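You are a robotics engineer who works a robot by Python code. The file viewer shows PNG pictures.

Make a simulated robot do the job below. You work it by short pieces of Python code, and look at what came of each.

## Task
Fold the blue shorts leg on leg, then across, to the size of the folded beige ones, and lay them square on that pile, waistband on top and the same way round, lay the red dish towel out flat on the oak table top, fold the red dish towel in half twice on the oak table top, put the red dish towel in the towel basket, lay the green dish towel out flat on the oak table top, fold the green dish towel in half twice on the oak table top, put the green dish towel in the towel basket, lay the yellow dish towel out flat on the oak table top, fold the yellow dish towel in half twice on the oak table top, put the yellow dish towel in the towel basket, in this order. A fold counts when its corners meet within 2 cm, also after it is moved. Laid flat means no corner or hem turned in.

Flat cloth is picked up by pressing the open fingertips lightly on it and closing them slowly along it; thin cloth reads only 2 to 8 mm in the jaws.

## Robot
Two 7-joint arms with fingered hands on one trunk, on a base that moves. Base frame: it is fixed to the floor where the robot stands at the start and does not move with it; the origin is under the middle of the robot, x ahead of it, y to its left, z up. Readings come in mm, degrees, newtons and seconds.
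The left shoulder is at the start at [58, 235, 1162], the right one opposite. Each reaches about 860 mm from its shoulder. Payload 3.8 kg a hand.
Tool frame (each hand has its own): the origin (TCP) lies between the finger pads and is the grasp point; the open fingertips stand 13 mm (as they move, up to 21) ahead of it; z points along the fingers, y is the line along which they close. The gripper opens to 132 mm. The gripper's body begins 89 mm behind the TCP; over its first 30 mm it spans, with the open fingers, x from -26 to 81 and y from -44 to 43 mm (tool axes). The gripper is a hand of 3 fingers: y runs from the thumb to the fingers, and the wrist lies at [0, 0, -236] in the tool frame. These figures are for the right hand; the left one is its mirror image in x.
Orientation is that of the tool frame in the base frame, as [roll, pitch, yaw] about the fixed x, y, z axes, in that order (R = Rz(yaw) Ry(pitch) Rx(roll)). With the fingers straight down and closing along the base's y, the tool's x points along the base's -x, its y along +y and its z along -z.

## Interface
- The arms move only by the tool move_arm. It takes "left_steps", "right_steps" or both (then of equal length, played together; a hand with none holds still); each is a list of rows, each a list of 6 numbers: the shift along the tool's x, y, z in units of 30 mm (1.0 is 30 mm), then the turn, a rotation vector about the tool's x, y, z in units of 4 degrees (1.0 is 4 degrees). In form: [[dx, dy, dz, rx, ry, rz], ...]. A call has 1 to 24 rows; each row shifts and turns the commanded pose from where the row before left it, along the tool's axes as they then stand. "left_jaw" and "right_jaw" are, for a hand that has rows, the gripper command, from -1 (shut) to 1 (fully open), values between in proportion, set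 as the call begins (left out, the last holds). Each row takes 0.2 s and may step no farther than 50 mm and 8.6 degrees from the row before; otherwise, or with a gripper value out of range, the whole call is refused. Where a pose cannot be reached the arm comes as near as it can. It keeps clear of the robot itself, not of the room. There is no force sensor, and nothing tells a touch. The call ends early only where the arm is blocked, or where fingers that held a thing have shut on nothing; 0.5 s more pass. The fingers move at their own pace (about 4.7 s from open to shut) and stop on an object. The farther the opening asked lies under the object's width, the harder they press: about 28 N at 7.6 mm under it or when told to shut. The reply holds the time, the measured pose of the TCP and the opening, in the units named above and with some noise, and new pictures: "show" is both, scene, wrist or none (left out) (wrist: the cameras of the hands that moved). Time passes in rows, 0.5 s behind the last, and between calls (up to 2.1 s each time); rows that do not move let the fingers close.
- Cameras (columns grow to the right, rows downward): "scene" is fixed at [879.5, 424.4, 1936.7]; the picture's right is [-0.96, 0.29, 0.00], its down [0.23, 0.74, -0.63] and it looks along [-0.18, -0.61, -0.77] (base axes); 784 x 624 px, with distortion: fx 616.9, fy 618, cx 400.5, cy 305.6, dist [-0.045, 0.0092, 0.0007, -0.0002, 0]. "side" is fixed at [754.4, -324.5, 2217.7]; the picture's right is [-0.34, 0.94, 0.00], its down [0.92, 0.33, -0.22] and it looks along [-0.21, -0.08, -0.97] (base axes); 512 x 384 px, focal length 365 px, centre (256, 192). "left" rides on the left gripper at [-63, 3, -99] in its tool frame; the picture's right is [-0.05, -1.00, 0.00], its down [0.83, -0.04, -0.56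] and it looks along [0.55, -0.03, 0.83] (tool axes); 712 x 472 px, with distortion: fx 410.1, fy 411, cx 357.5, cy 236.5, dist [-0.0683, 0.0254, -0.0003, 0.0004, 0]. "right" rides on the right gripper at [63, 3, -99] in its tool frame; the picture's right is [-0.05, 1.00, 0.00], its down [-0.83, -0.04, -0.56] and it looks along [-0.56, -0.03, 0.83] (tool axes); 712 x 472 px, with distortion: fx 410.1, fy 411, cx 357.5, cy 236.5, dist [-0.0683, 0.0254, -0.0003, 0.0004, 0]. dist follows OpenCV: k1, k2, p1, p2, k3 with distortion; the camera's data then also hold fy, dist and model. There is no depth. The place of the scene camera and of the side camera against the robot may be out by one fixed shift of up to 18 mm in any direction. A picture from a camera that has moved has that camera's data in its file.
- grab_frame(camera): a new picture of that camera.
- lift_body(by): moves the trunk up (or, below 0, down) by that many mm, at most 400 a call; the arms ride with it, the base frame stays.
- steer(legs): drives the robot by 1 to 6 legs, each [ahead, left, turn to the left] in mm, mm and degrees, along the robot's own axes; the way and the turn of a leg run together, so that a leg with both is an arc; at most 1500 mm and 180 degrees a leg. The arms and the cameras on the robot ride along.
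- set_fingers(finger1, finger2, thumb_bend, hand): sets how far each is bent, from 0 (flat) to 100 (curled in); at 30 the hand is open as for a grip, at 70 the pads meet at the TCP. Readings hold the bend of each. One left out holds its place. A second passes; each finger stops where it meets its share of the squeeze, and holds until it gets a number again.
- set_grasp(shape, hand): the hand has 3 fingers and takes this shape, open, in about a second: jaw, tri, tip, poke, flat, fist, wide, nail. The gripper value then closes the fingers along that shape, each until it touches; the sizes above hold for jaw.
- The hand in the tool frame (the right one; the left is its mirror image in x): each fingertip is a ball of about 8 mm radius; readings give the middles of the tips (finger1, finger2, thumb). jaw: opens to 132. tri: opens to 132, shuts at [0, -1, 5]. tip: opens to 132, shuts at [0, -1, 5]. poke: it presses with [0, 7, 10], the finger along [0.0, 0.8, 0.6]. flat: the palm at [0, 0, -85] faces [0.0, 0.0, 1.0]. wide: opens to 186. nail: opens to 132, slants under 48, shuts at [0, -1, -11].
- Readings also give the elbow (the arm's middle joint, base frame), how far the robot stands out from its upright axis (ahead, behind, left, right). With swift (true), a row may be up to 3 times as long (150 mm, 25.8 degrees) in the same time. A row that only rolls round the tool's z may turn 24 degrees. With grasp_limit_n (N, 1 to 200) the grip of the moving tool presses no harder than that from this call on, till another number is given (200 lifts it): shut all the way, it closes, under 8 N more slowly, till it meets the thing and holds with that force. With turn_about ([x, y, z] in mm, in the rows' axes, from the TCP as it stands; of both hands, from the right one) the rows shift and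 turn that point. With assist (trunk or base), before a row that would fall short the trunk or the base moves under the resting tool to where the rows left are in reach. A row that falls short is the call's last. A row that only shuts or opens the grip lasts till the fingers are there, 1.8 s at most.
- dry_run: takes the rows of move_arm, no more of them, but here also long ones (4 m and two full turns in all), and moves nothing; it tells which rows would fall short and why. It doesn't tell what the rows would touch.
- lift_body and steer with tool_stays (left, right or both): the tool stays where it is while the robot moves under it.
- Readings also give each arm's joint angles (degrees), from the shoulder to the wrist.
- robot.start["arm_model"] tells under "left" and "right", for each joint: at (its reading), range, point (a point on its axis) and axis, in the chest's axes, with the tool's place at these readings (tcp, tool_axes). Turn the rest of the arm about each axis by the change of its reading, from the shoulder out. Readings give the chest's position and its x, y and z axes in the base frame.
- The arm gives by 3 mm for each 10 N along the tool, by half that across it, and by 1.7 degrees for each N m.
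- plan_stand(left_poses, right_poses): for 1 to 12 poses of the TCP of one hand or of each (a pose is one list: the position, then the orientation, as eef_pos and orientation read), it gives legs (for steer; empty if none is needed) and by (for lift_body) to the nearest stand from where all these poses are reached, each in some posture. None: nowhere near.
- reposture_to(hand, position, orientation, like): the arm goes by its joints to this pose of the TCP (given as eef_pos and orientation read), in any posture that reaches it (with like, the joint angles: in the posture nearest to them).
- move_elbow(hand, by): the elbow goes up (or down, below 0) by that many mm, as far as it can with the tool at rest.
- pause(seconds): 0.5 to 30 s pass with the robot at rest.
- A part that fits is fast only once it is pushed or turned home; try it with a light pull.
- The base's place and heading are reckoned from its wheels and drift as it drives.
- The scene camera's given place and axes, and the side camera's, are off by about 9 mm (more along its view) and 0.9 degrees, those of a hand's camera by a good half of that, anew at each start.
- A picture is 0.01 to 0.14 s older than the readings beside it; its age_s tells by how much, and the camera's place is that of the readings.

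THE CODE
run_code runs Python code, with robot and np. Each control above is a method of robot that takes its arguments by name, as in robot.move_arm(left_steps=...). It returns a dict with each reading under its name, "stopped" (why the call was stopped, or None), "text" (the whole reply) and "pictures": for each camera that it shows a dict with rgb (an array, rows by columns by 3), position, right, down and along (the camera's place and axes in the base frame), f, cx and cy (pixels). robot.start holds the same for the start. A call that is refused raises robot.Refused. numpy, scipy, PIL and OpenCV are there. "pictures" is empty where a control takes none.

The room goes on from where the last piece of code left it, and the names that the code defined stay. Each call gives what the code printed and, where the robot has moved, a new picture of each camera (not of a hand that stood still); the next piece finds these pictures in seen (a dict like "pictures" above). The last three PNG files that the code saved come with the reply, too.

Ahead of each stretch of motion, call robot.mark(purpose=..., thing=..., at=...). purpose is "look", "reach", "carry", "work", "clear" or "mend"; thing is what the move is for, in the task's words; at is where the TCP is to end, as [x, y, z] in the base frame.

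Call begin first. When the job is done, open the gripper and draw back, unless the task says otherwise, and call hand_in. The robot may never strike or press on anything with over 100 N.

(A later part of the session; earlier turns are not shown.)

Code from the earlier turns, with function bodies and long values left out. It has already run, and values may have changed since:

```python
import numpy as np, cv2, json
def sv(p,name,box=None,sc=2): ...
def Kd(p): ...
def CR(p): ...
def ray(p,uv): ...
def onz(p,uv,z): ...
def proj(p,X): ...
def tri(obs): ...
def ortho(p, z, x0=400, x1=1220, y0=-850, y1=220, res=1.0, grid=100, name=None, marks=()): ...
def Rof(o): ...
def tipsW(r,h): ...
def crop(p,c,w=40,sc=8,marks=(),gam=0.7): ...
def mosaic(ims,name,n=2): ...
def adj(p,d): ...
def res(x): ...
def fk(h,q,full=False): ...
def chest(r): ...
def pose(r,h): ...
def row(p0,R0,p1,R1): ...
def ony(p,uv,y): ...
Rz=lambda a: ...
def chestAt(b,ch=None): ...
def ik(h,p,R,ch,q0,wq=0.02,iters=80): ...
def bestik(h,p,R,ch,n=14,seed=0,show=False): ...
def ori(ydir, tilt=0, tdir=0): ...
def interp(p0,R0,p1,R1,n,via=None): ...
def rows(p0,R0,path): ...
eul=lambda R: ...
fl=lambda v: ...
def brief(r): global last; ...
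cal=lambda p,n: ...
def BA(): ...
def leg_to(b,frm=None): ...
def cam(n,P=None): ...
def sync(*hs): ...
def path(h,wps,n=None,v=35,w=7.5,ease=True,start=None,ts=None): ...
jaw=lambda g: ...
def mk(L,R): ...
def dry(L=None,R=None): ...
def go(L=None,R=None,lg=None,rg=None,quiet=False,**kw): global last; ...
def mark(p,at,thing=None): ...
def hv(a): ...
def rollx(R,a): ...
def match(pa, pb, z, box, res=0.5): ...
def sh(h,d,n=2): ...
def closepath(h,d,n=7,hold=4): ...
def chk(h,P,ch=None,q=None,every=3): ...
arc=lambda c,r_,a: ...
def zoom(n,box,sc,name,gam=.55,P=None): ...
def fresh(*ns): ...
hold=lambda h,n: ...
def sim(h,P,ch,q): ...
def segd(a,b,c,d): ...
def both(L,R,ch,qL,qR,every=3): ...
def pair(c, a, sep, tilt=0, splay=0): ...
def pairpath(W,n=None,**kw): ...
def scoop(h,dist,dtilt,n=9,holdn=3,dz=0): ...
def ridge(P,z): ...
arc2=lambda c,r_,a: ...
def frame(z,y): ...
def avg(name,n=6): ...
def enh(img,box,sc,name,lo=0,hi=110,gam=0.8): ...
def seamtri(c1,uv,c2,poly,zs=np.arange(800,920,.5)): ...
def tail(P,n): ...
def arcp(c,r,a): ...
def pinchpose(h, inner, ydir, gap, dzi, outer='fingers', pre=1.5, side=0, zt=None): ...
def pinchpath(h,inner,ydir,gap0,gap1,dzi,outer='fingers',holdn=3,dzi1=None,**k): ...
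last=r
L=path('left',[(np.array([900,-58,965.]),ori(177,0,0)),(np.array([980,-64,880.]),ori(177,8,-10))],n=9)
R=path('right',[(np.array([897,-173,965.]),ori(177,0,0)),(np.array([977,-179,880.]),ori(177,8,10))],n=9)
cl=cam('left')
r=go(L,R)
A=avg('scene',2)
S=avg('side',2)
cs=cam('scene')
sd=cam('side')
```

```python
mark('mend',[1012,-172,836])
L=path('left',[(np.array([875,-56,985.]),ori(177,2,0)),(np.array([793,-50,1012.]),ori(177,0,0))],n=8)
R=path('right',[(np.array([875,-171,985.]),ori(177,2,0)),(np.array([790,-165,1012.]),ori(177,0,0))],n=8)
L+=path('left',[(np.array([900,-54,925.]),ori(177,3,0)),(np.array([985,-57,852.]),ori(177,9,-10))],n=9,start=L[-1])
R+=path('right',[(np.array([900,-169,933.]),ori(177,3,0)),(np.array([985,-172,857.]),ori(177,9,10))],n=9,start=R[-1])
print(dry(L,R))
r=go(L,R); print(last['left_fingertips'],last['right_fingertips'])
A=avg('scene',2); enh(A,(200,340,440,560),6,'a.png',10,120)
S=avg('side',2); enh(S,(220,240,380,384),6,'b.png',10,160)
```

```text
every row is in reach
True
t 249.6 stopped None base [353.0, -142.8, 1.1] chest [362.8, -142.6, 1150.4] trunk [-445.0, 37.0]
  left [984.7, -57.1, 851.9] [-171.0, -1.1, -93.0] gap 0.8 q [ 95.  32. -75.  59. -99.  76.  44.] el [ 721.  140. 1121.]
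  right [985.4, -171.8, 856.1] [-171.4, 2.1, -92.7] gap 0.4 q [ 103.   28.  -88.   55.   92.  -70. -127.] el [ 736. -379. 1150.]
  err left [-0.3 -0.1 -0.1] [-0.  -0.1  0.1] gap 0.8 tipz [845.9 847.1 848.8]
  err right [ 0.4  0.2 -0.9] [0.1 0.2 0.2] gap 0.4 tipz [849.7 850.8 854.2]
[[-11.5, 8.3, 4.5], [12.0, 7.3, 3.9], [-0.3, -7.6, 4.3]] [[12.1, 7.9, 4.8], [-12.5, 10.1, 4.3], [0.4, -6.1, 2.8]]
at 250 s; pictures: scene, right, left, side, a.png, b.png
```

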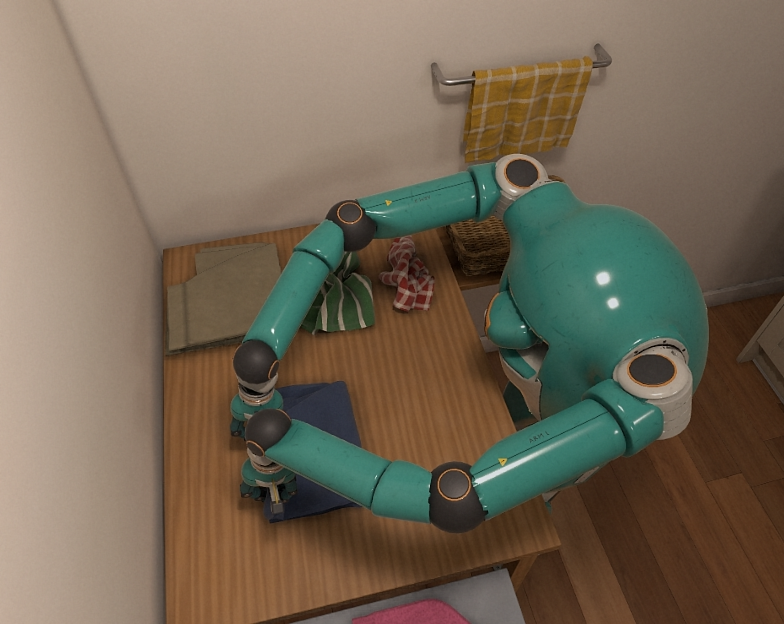

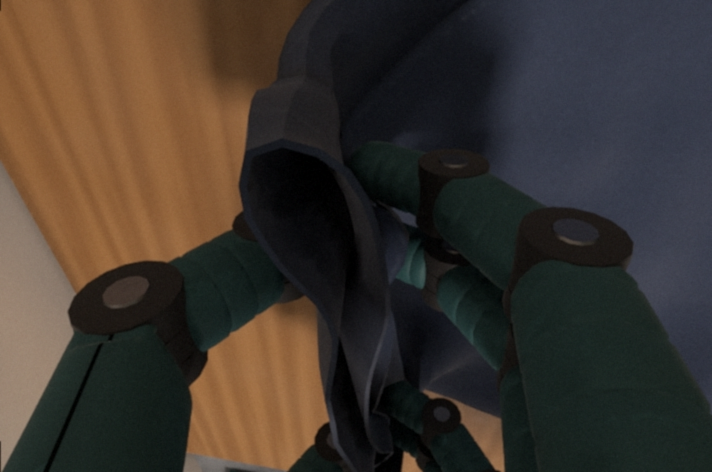

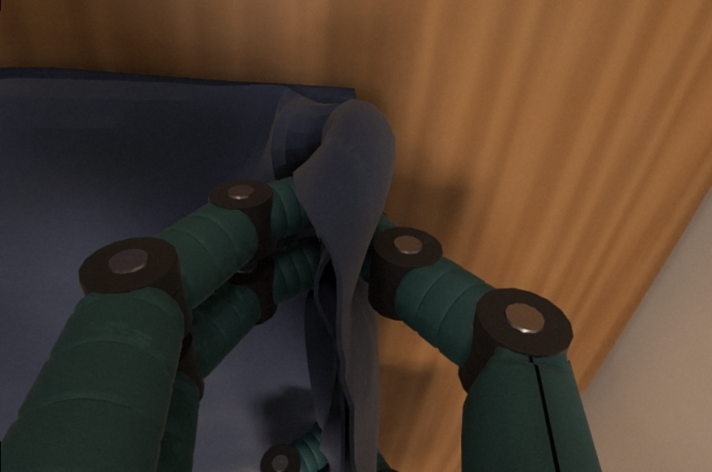

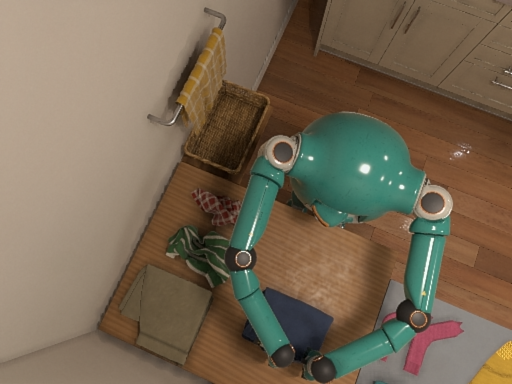

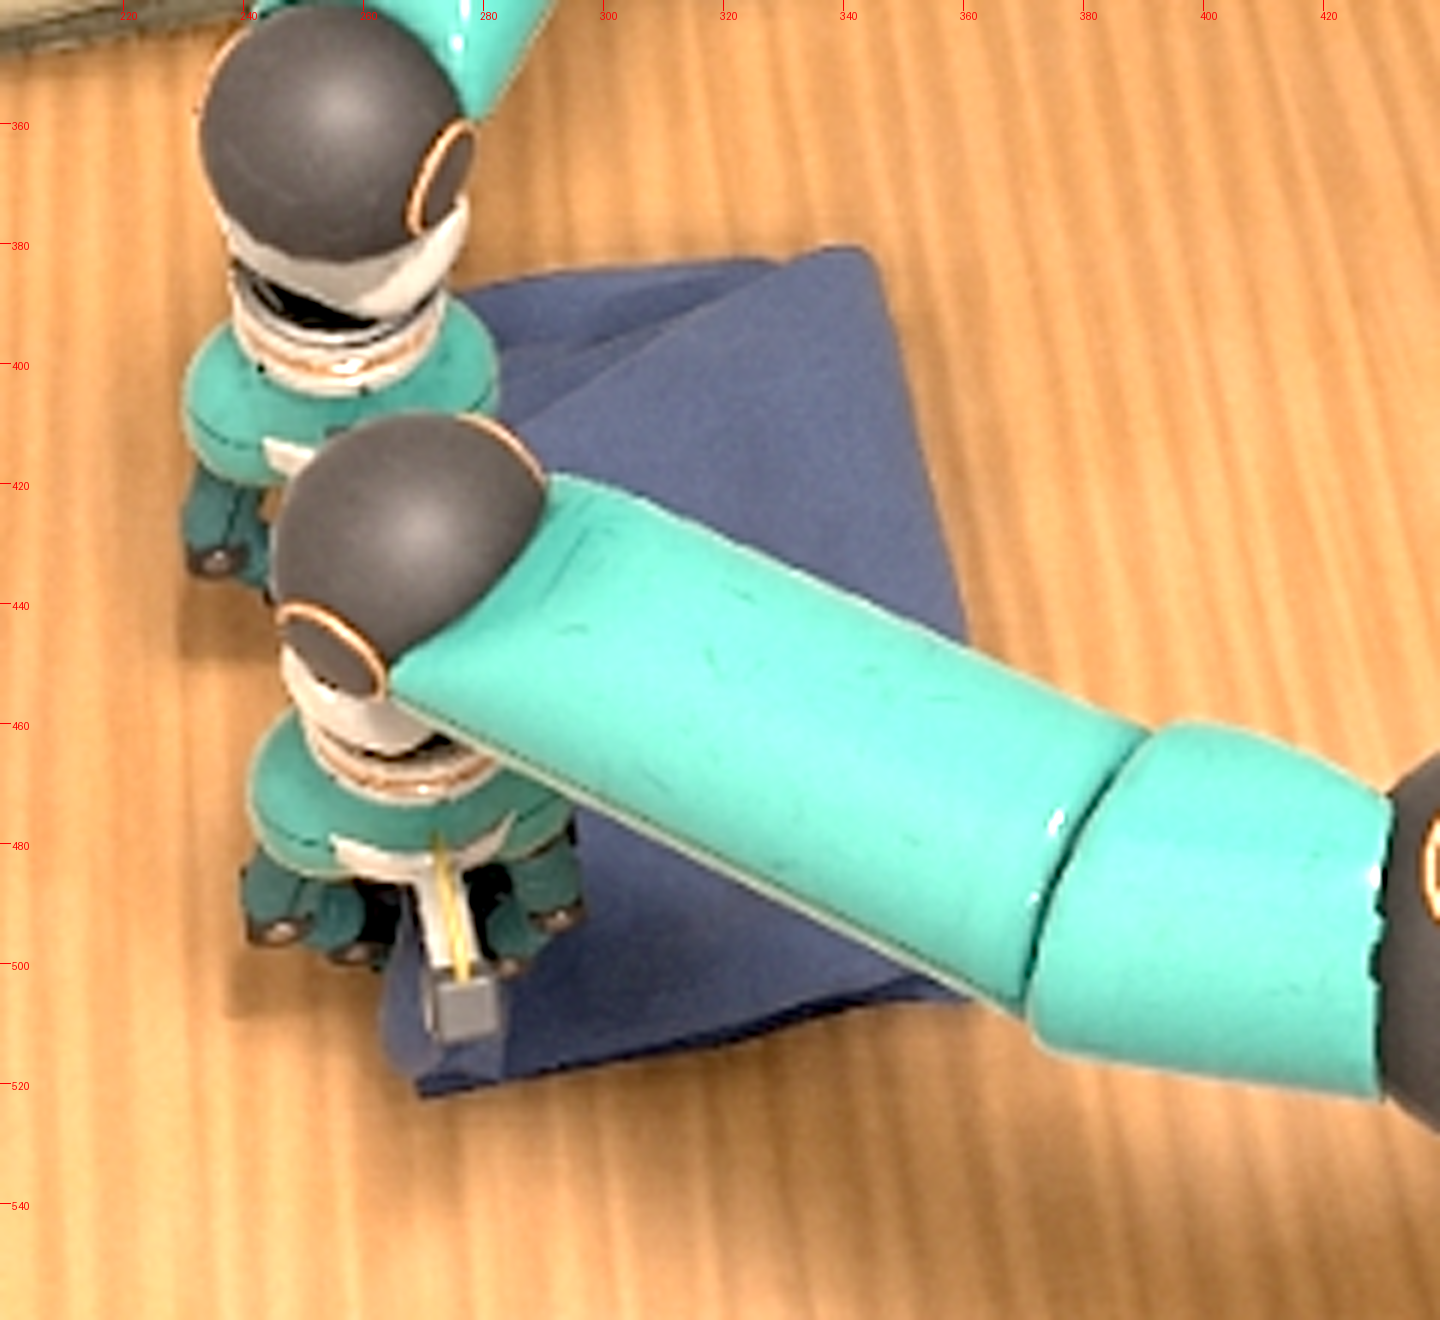

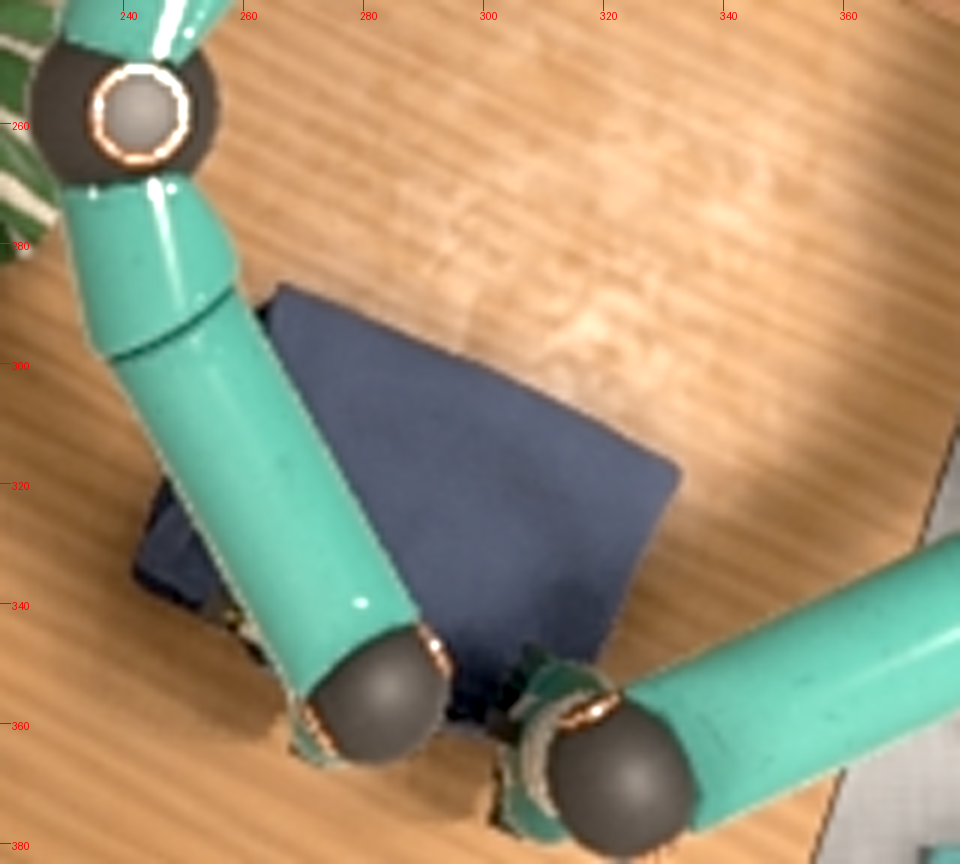

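```python
L=path('left',[(np.array([1026,-58,829.]),ori(177,13,-12))],n=4)
R=path('right',[(np.array([1012,-173,828.]),ori(177,10,12))],n=4)
r=go(L,R,quiet=True)
mark('clear',[1000,-200,930])
L=hold('left',4)+path('left',[(np.array([1052,-59,838.]),ori(177,18,-12)),(np.array([1078,-58,858.]),ori(177,25,-12)),(np.array([1040,-30,915.]),ori(170,18,-12)),(np.array([900,60,945.]),ori(140,0,0))],n=14)
R=hold('right',4)+path('right',[(np.array([1040,-174,836.]),ori(177,16,12)),(np.array([1068,-176,856.]),ori(177,24,12)),(np.array([1030,-205,915.]),ori(170,16,12)),(np.array([880,-330,945.]),ori(140,0,0))],n=14)
print(dry(L,R))
r=go(L,R,lg=62,rg=62)
A=avg('scene',3); enh(A,(200,340,440,560),6,'a.png',10,120)
S=avg('side',3); enh(S,(220,260,350,384),8,'b.png',10,160)
```

```text
err left [-0.1 -0.4  0.6] [0.2 0.1 0.1] gap 0.8 tipz [823.  824.6 827.1]
  err right [ 0.3  0.1 -0.8] [-0.2  0.2 -0. ] gap 0.4 tipz [820.7 821.8 825.2]
every row is in reach
True
t 255.7 stopped None base [353.1, -142.8, 1.1] chest [363.6, -142.5, 1149.9] trunk [-445.0, 37.0]
  left [900.9, 60.3, 944.8] [-180.0, -0.3, -130.2] gap 62.8 q [ 97.  56. -71.  84. -87.  90.   8.] el [ 680.  262. 1177.]
  right [880.7, -330.0, 944.4] [179.8, 0.0, -130.2] gap 61.6 q [107.  62. -88.  93. 102. -80. -87.] el [ 681. -548. 1225.]
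  err left [ 0.9  0.3 -0.2] [-0.2  0.2 -0.2] gap 62.8 tipz [938.8 939.9 940.6]
  err right [ 0.7 -0.  -0.6] [ 0.1  0.2 -0.2] gap 61.6 tipz [939.1 939.7 940.4]
at 256 s; pictures: scene, right, left, side, a.png, b.png
```

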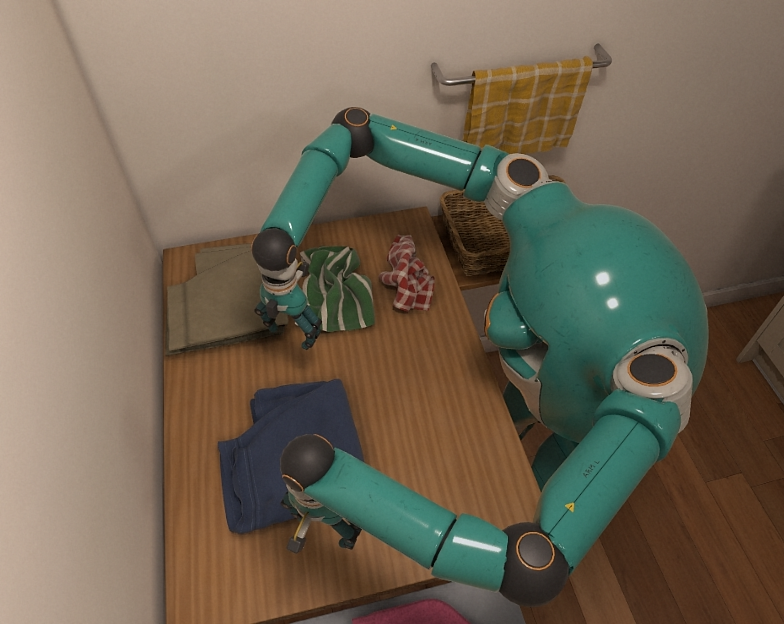

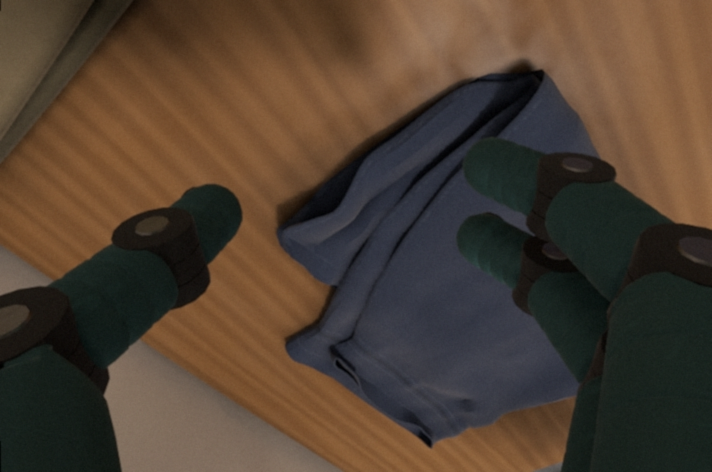

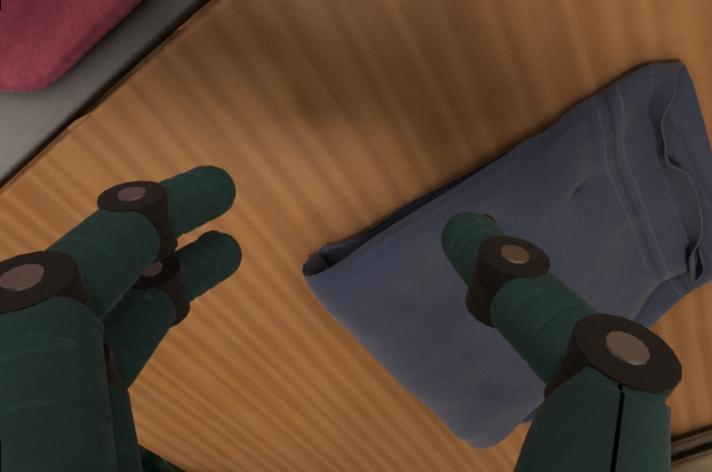

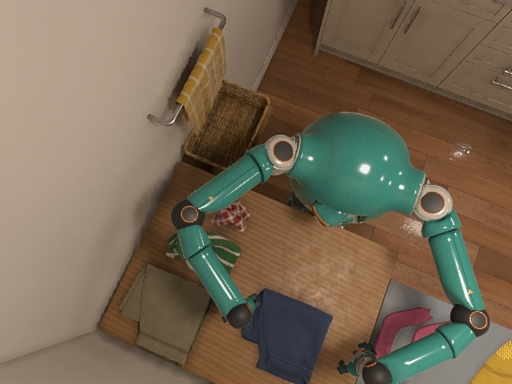

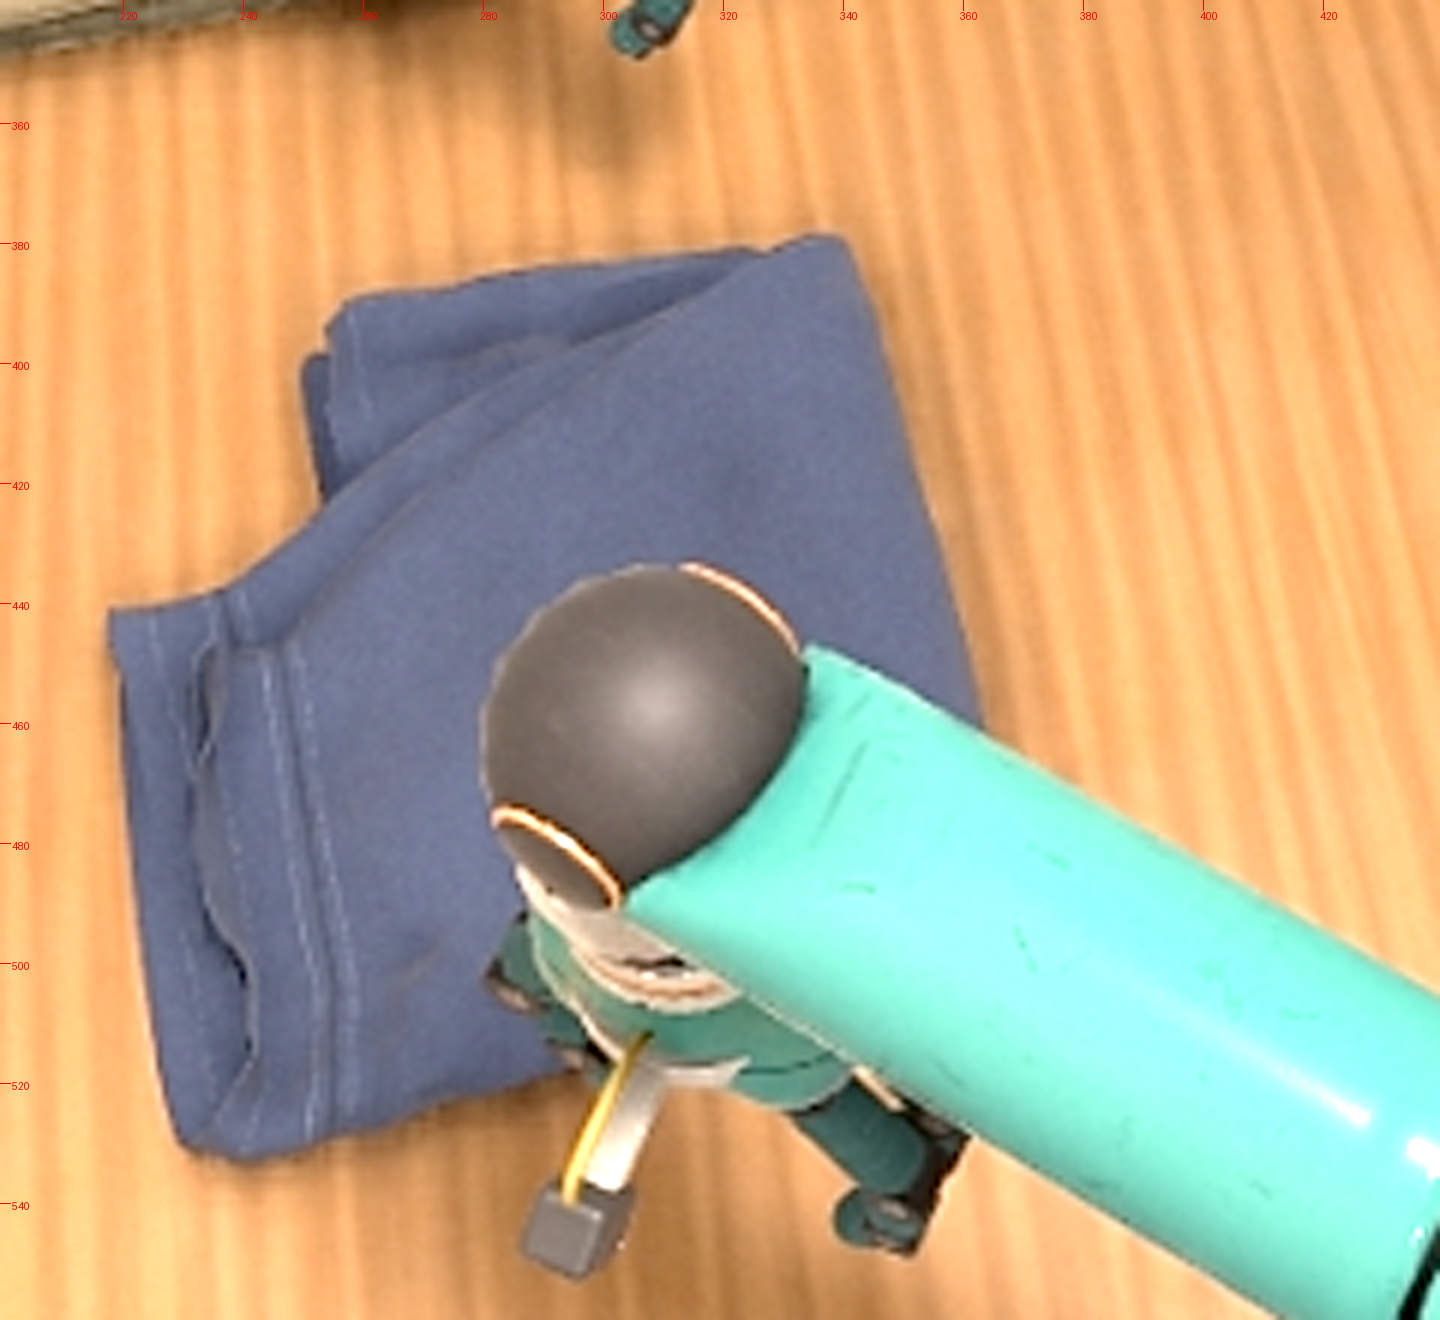

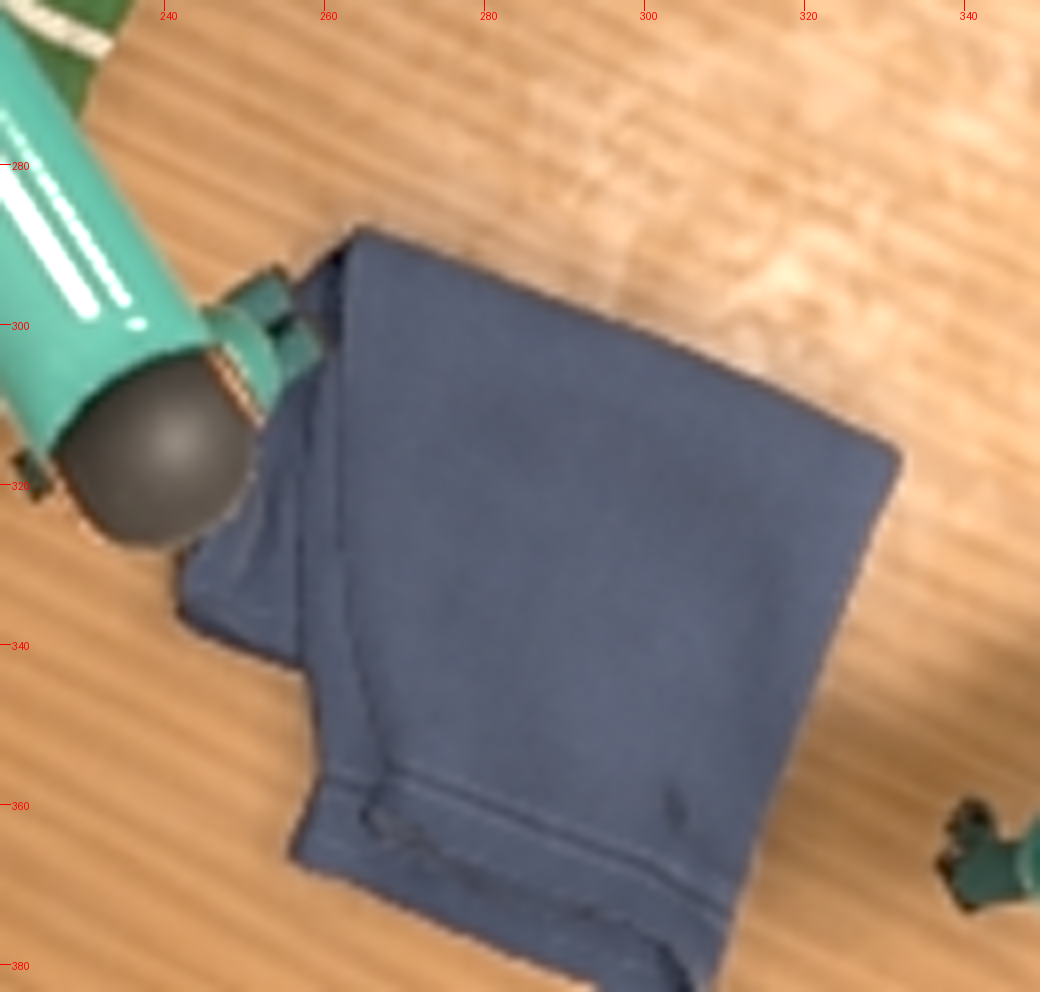

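```python
B=avg('right',4); enh(B,(250,180,520,460),4.5,'a.png',10,110)
C=avg('left',4); enh(C,(520,40,712,330),4.5,'b.png',10,120)
ortho(cam('scene'),818,760,1160,-330,20,0.35,50,'c.png')
```

```text
at 256 s; pictures: a.png, b.png, c.png
```

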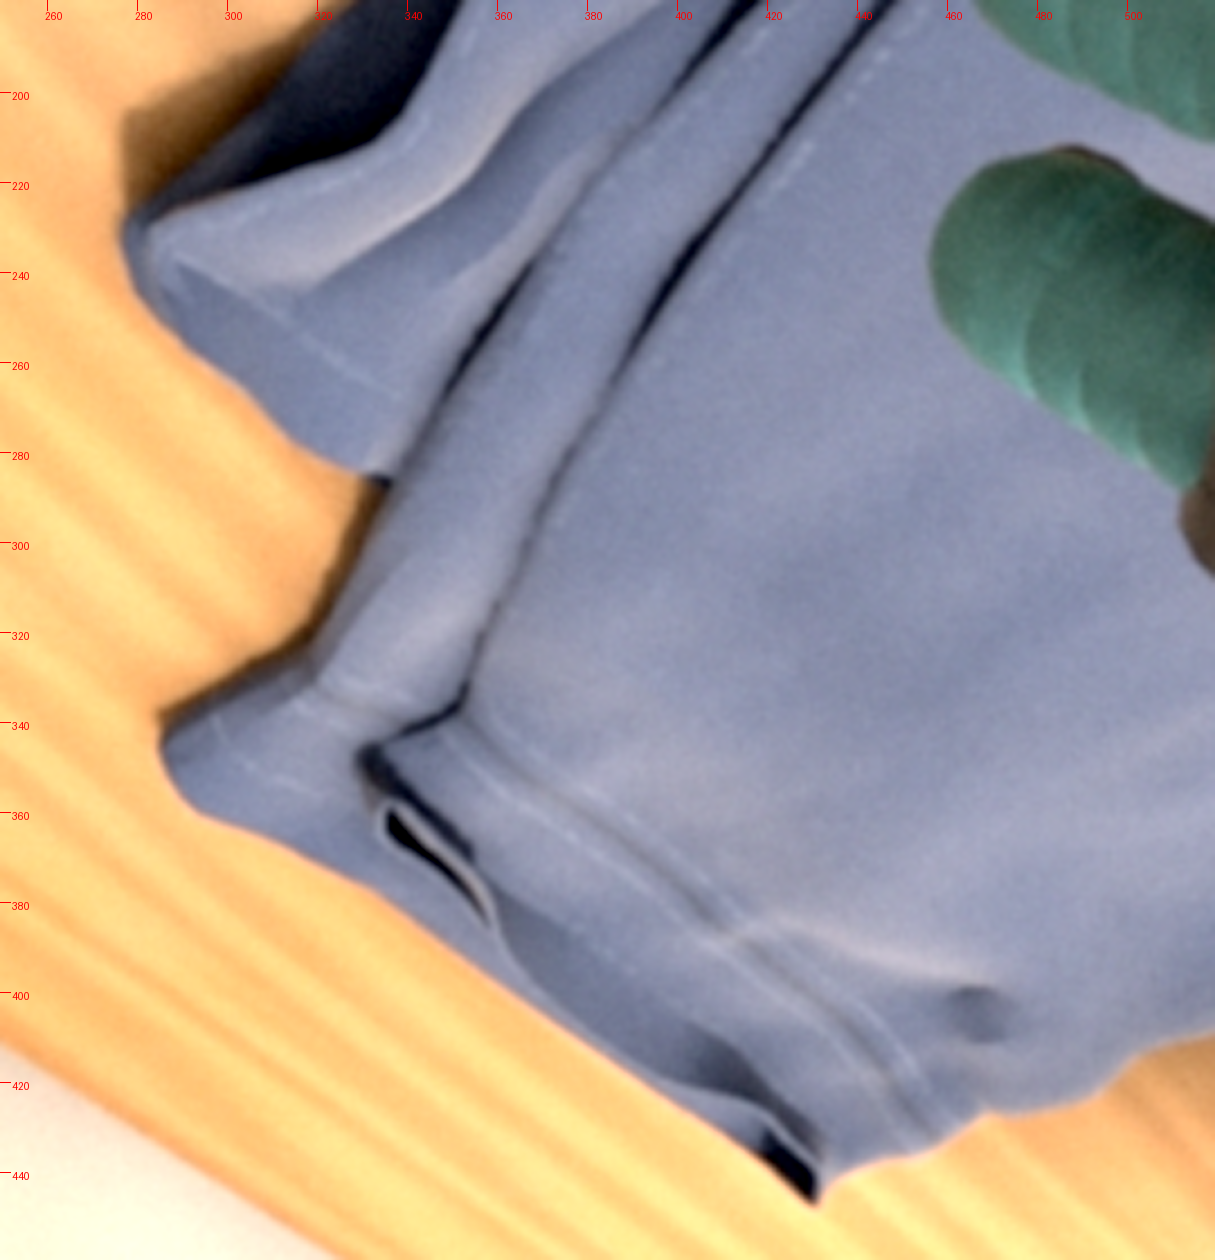

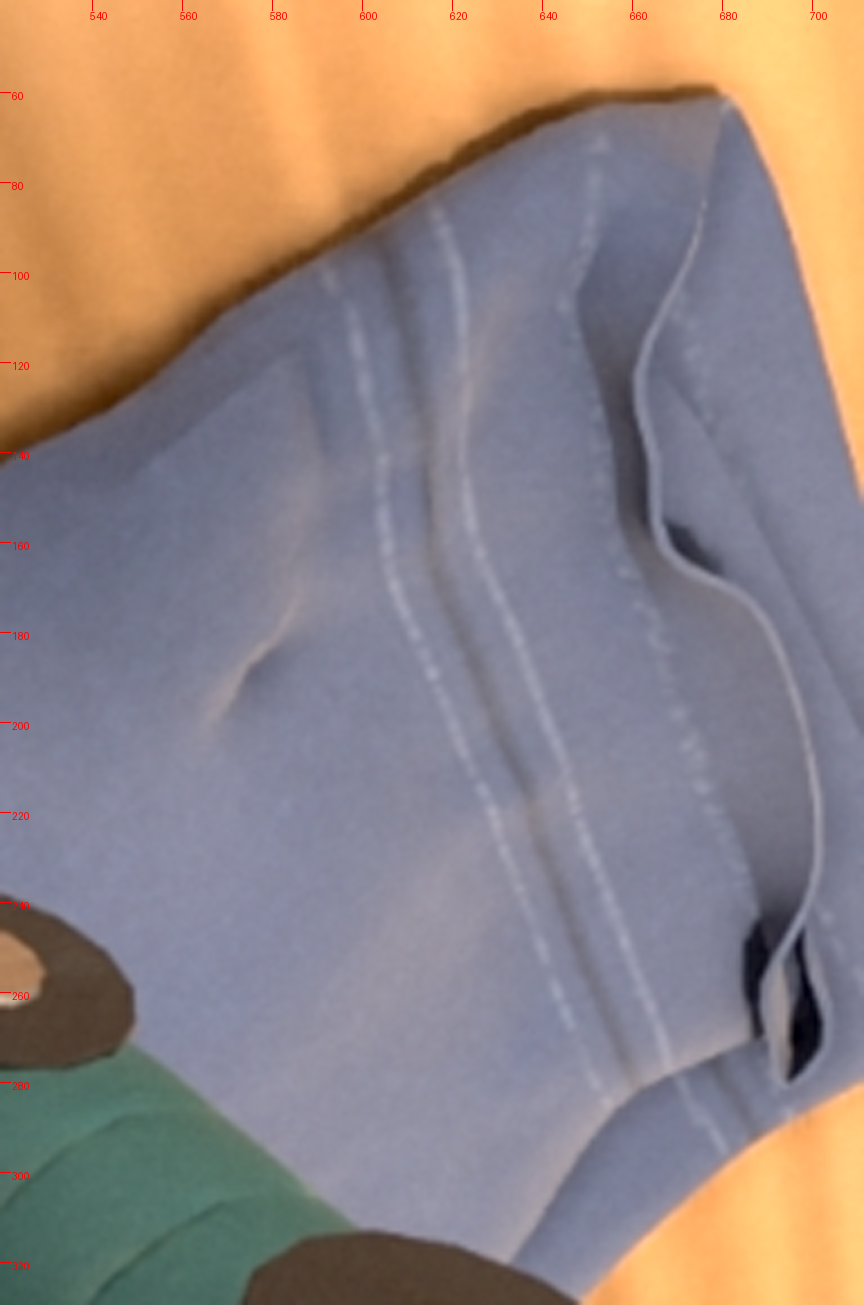

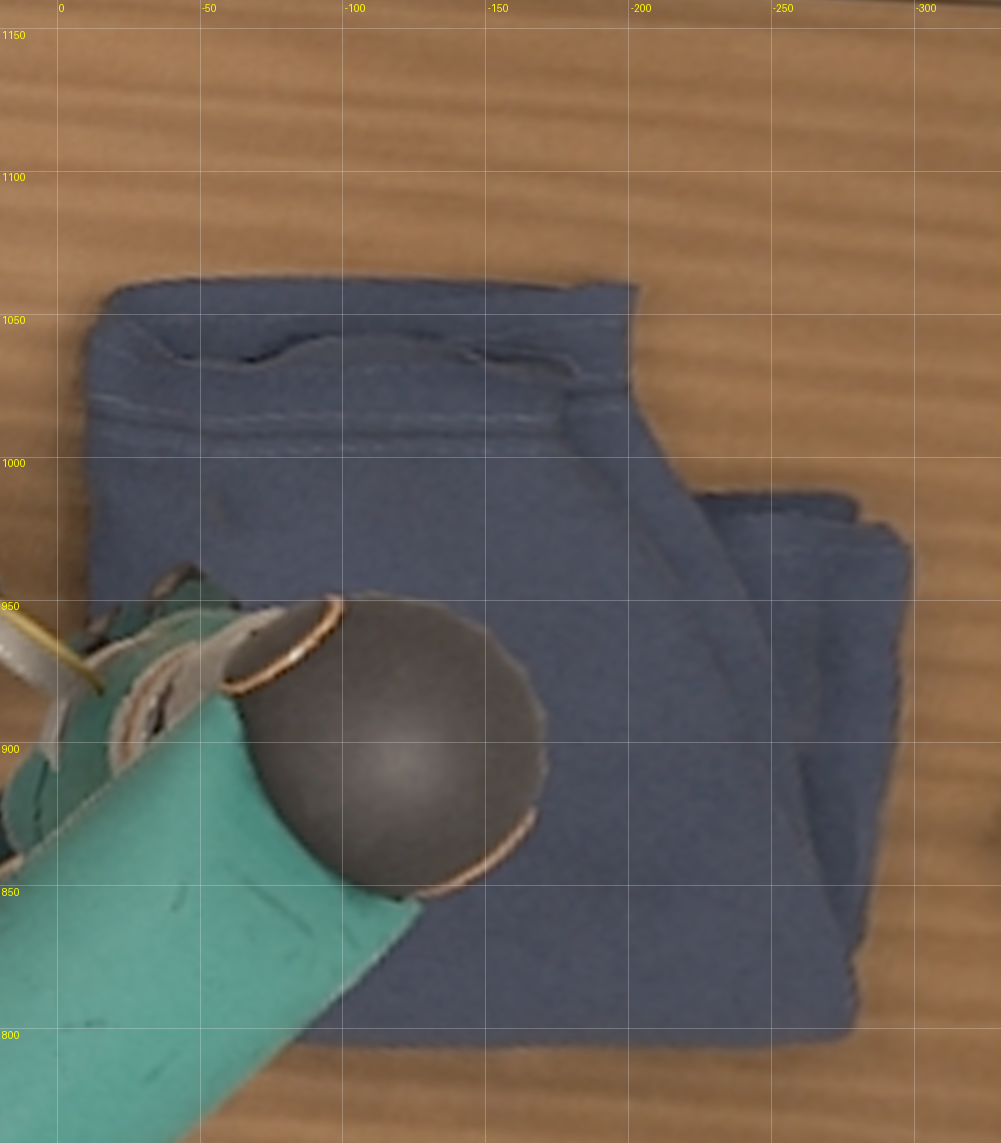

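```python
cs=cam('scene'); sd=cam('side'); cl=cam('left'); cr=cam('right')
print('N corner top',tri([(cr,(335,360)),(cl,(695,279))]))
print('N tube end',tri([(cr,(359,384)),(cl,(697,245))]))
print('N junction',tri([(cr,(351,337)),(cl,(659,281))]))
print('N corner base',tri([(cr,(331,347)),(cl,(688,270))]))
print('F junction',tri([(cr,(320,330)),(cl,(686,292))]))
print('F corner',np.round(onz(cr,(286,346),806)),np.round(onz(cs,(217.5,441),806)), tri([(cr,(286,346)),(cs,(217.5,441))]))
print('right told N junction', np.round(onz(cr,(351,337),813)), np.round(onz(cs,(247,447),813)))
print('fold outer', np.round(onz(cr,(541,71),815)), 'fold centre',np.round(onz(cl,(304,266),815)), np.round(onz(cl,(483,447),818)))
```

```text
N corner top (array([1032.5, -188.1,  821.1]), [0.5918030313347385, 0.5918030313343946])
N tube end (array([1038.9, -153.2,  822.6]), [0.25545737747703784, 0.2554573774769961])
N junction (array([1013.8, -189.3,  808.6]), [0.8212457941098548, 0.8212457941098151])
N corner base (array([1034.7, -191.6,  808.7]), [0.5188453134536328, 0.5188453134536853])
F junction (array([1027.2, -212.5,  809.8]), [0.2661950604915462, 0.26619506049154795])
F corner [1065. -216.  806.] [1062. -210.  806.] (array([1064.8, -213.5,  803.6]), [2.439469867807686, 2.439469867807545])
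right told N junction [1011. -193.  813.] [1007. -177.  813.]
fold outer [ 799. -273.  815.] fold centre [809.  -8. 815.] [ 801. -302.  818.]
at 256 s; pictures: none, as the robot has not moved
```

```python
Rs=ori(178,20,0)
def ballpose(b,R,y=0): return (np.array(b,float)-R@np.array([0,y,4.7]),R)
mark('work',[1058,-192,818])
R=path('right',[(np.array([975,-215,900.]),ori(168,12,5)),ballpose([1012,-168,835],Rs),ballpose([1020,-168,820],Rs)],n=11)
R+=path('right',[ballpose([1037,-168,819],Rs),ballpose([1045,-168,814.5],Rs)],n=4,start=R[-1])
print(dry(None,R))
r=go(None,R,rg=0)
B=avg('right',2); enh(B,(100,0,612,472),2.5,'a.png',10,110)
C=avg('left',2); enh(C,(520,40,712,330),4.5,'b.png',10,120)
```

```text
every row is in reach
True
t 259.2 stopped None base [353.1, -142.8, 1.1] chest [363.1, -142.6, 1150.2] trunk [-445.0, 37.0]
  left [900.6, 60.0, 944.7] [-180.0, -0.3, -130.1] gap 62.8 q [ 97.  56. -71.  84. -87.  90.   8.] el [ 680.  262. 1177.]
  right [1043.6, -168.7, 818.5] [-160.2, 1.0, -92.0] gap 0.0 q [ 100.   20.  -90.   42.   84.  -60. -129.] el [ 732. -342. 1118.]
  err right [ 0.2 -0.7 -0.4] [ 0.3  0.2 -0.1] gap 0.0 tipz [815.1 816.  818. ]
at 259 s; pictures: scene, right, side, a.png, b.png
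```

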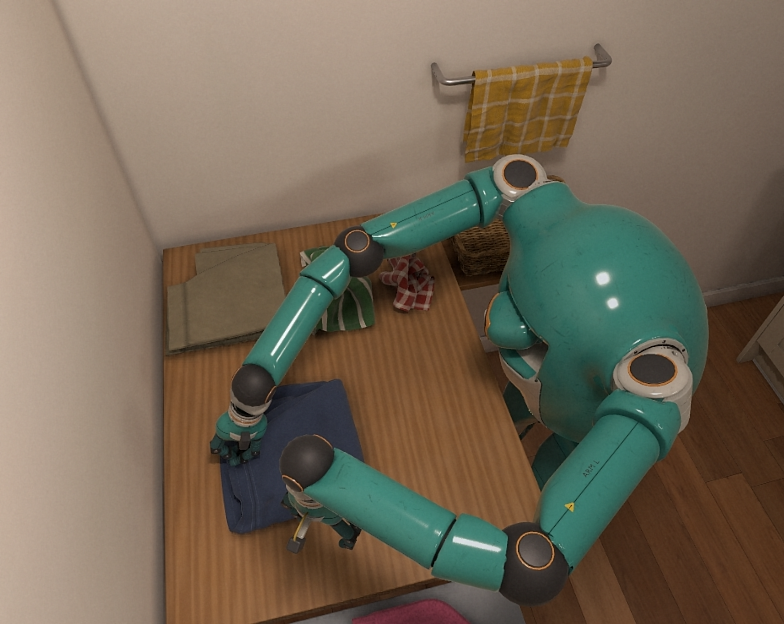

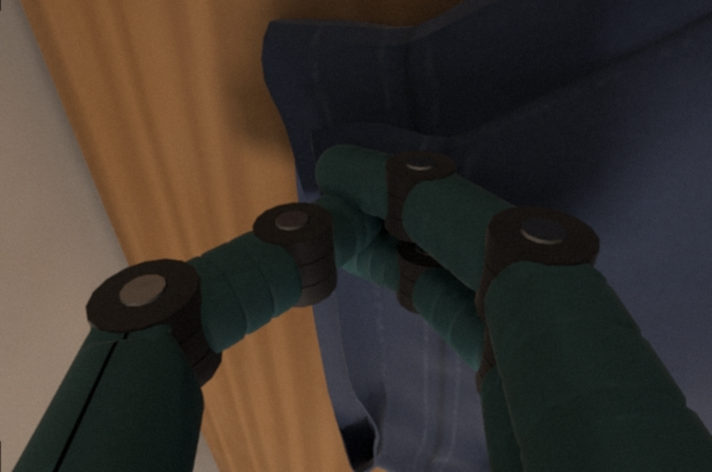

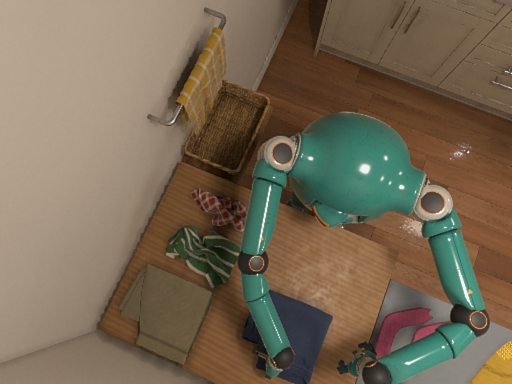

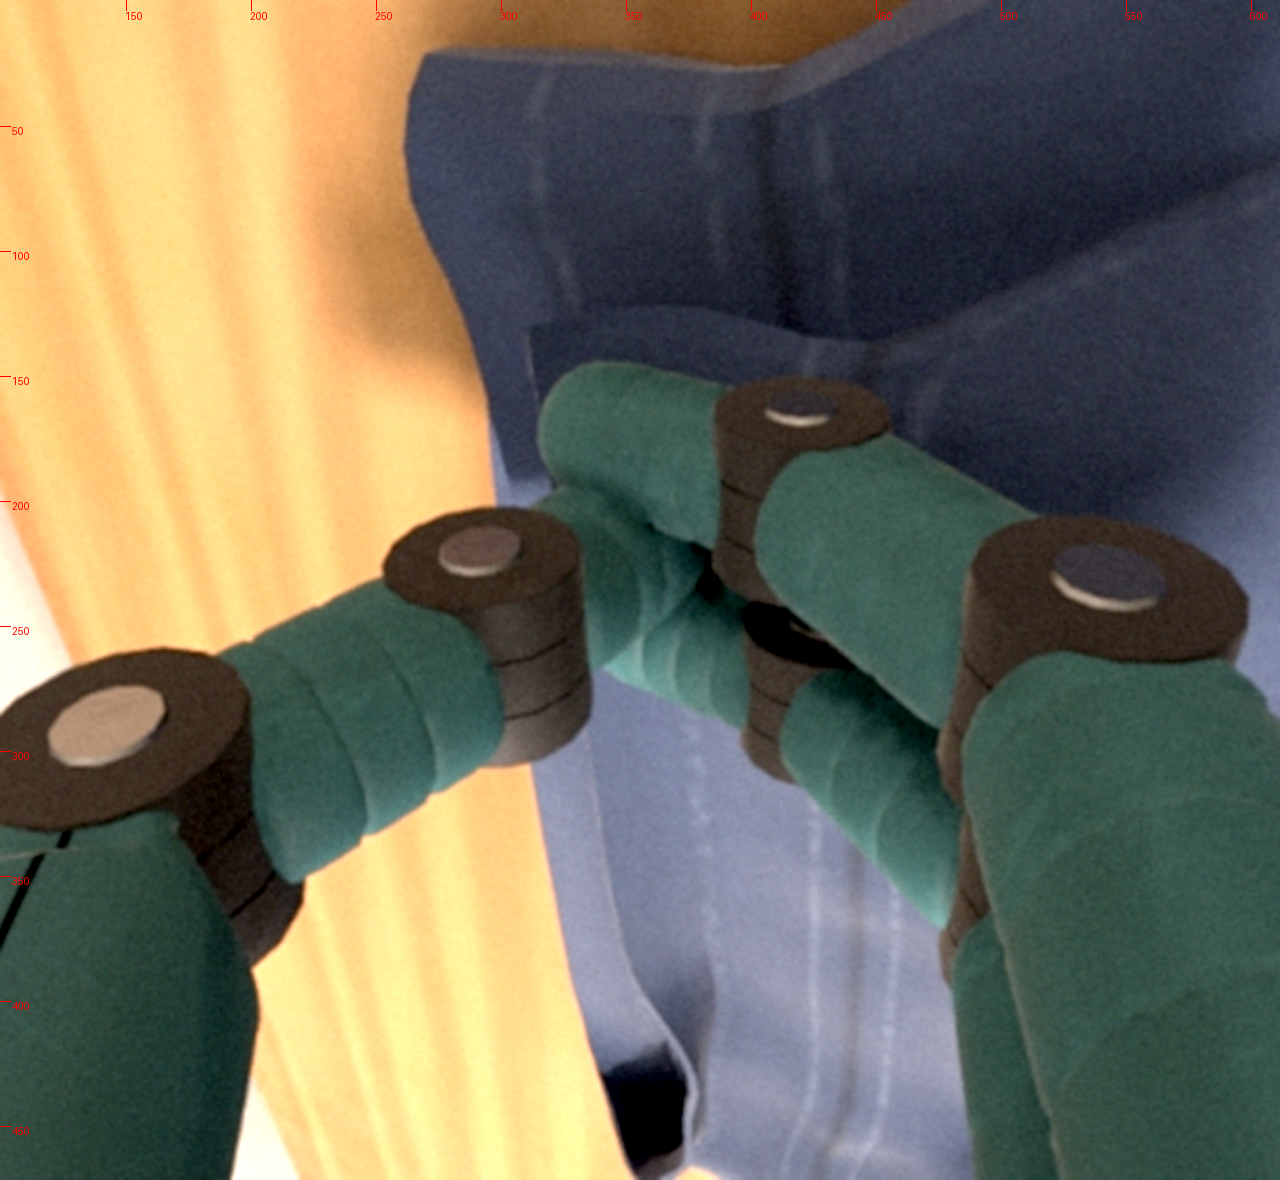

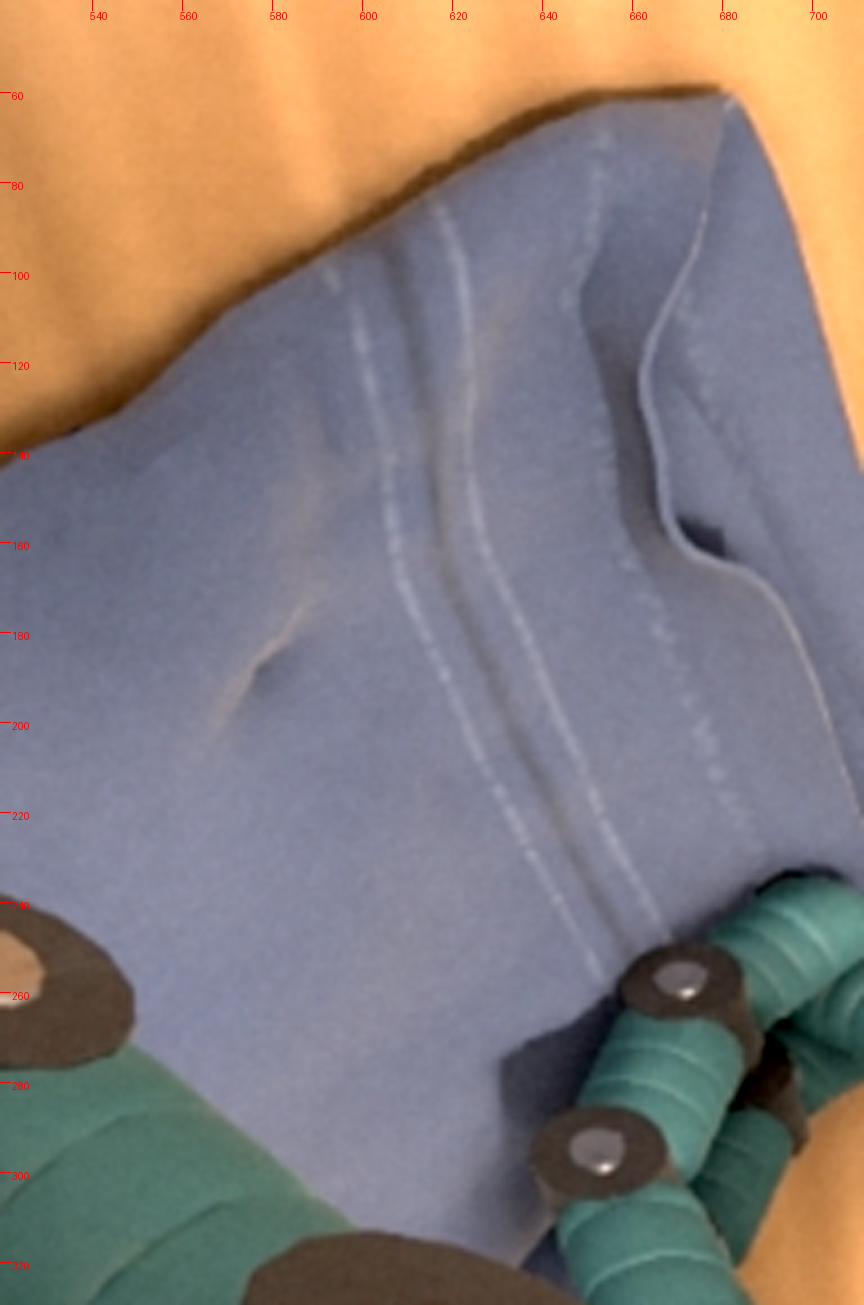

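```python
R=path('right',[ballpose([1045,-168,811],Rs)],n=2); R+=path('right',[ballpose([1053,-193,811],Rs)],n=5,start=R[-1])
r=go(None,R)
B=avg('right',2); enh(B,(100,0,612,472),2.5,'a.png',10,110)
C=avg('left',2); enh(C,(520,40,712,330),4.5,'b.png',10,120)
```

```text
t 260.8 stopped None base [353.1, -142.8, 1.1] chest [363.2, -142.5, 1150.2] trunk [-445.0, 37.0]
  left [900.6, 60.1, 944.6] [-180.0, -0.3, -130.1] gap 62.8 q [ 97.  56. -71.  84. -87.  90.   8.] el [ 680.  262. 1177.]
  right [1051.6, -192.7, 815.1] [-160.2, 1.0, -91.9] gap 0.0 q [  99.   22.  -90.   42.   84.  -59. -132.] el [ 733. -357. 1116.]
  err right [ 0.2  0.3 -0.3] [ 0.3  0.2 -0. ] gap 0.0 tipz [812.1 812.6 814.6]
at 262 s; pictures: scene, right, side, a.png, b.png
```

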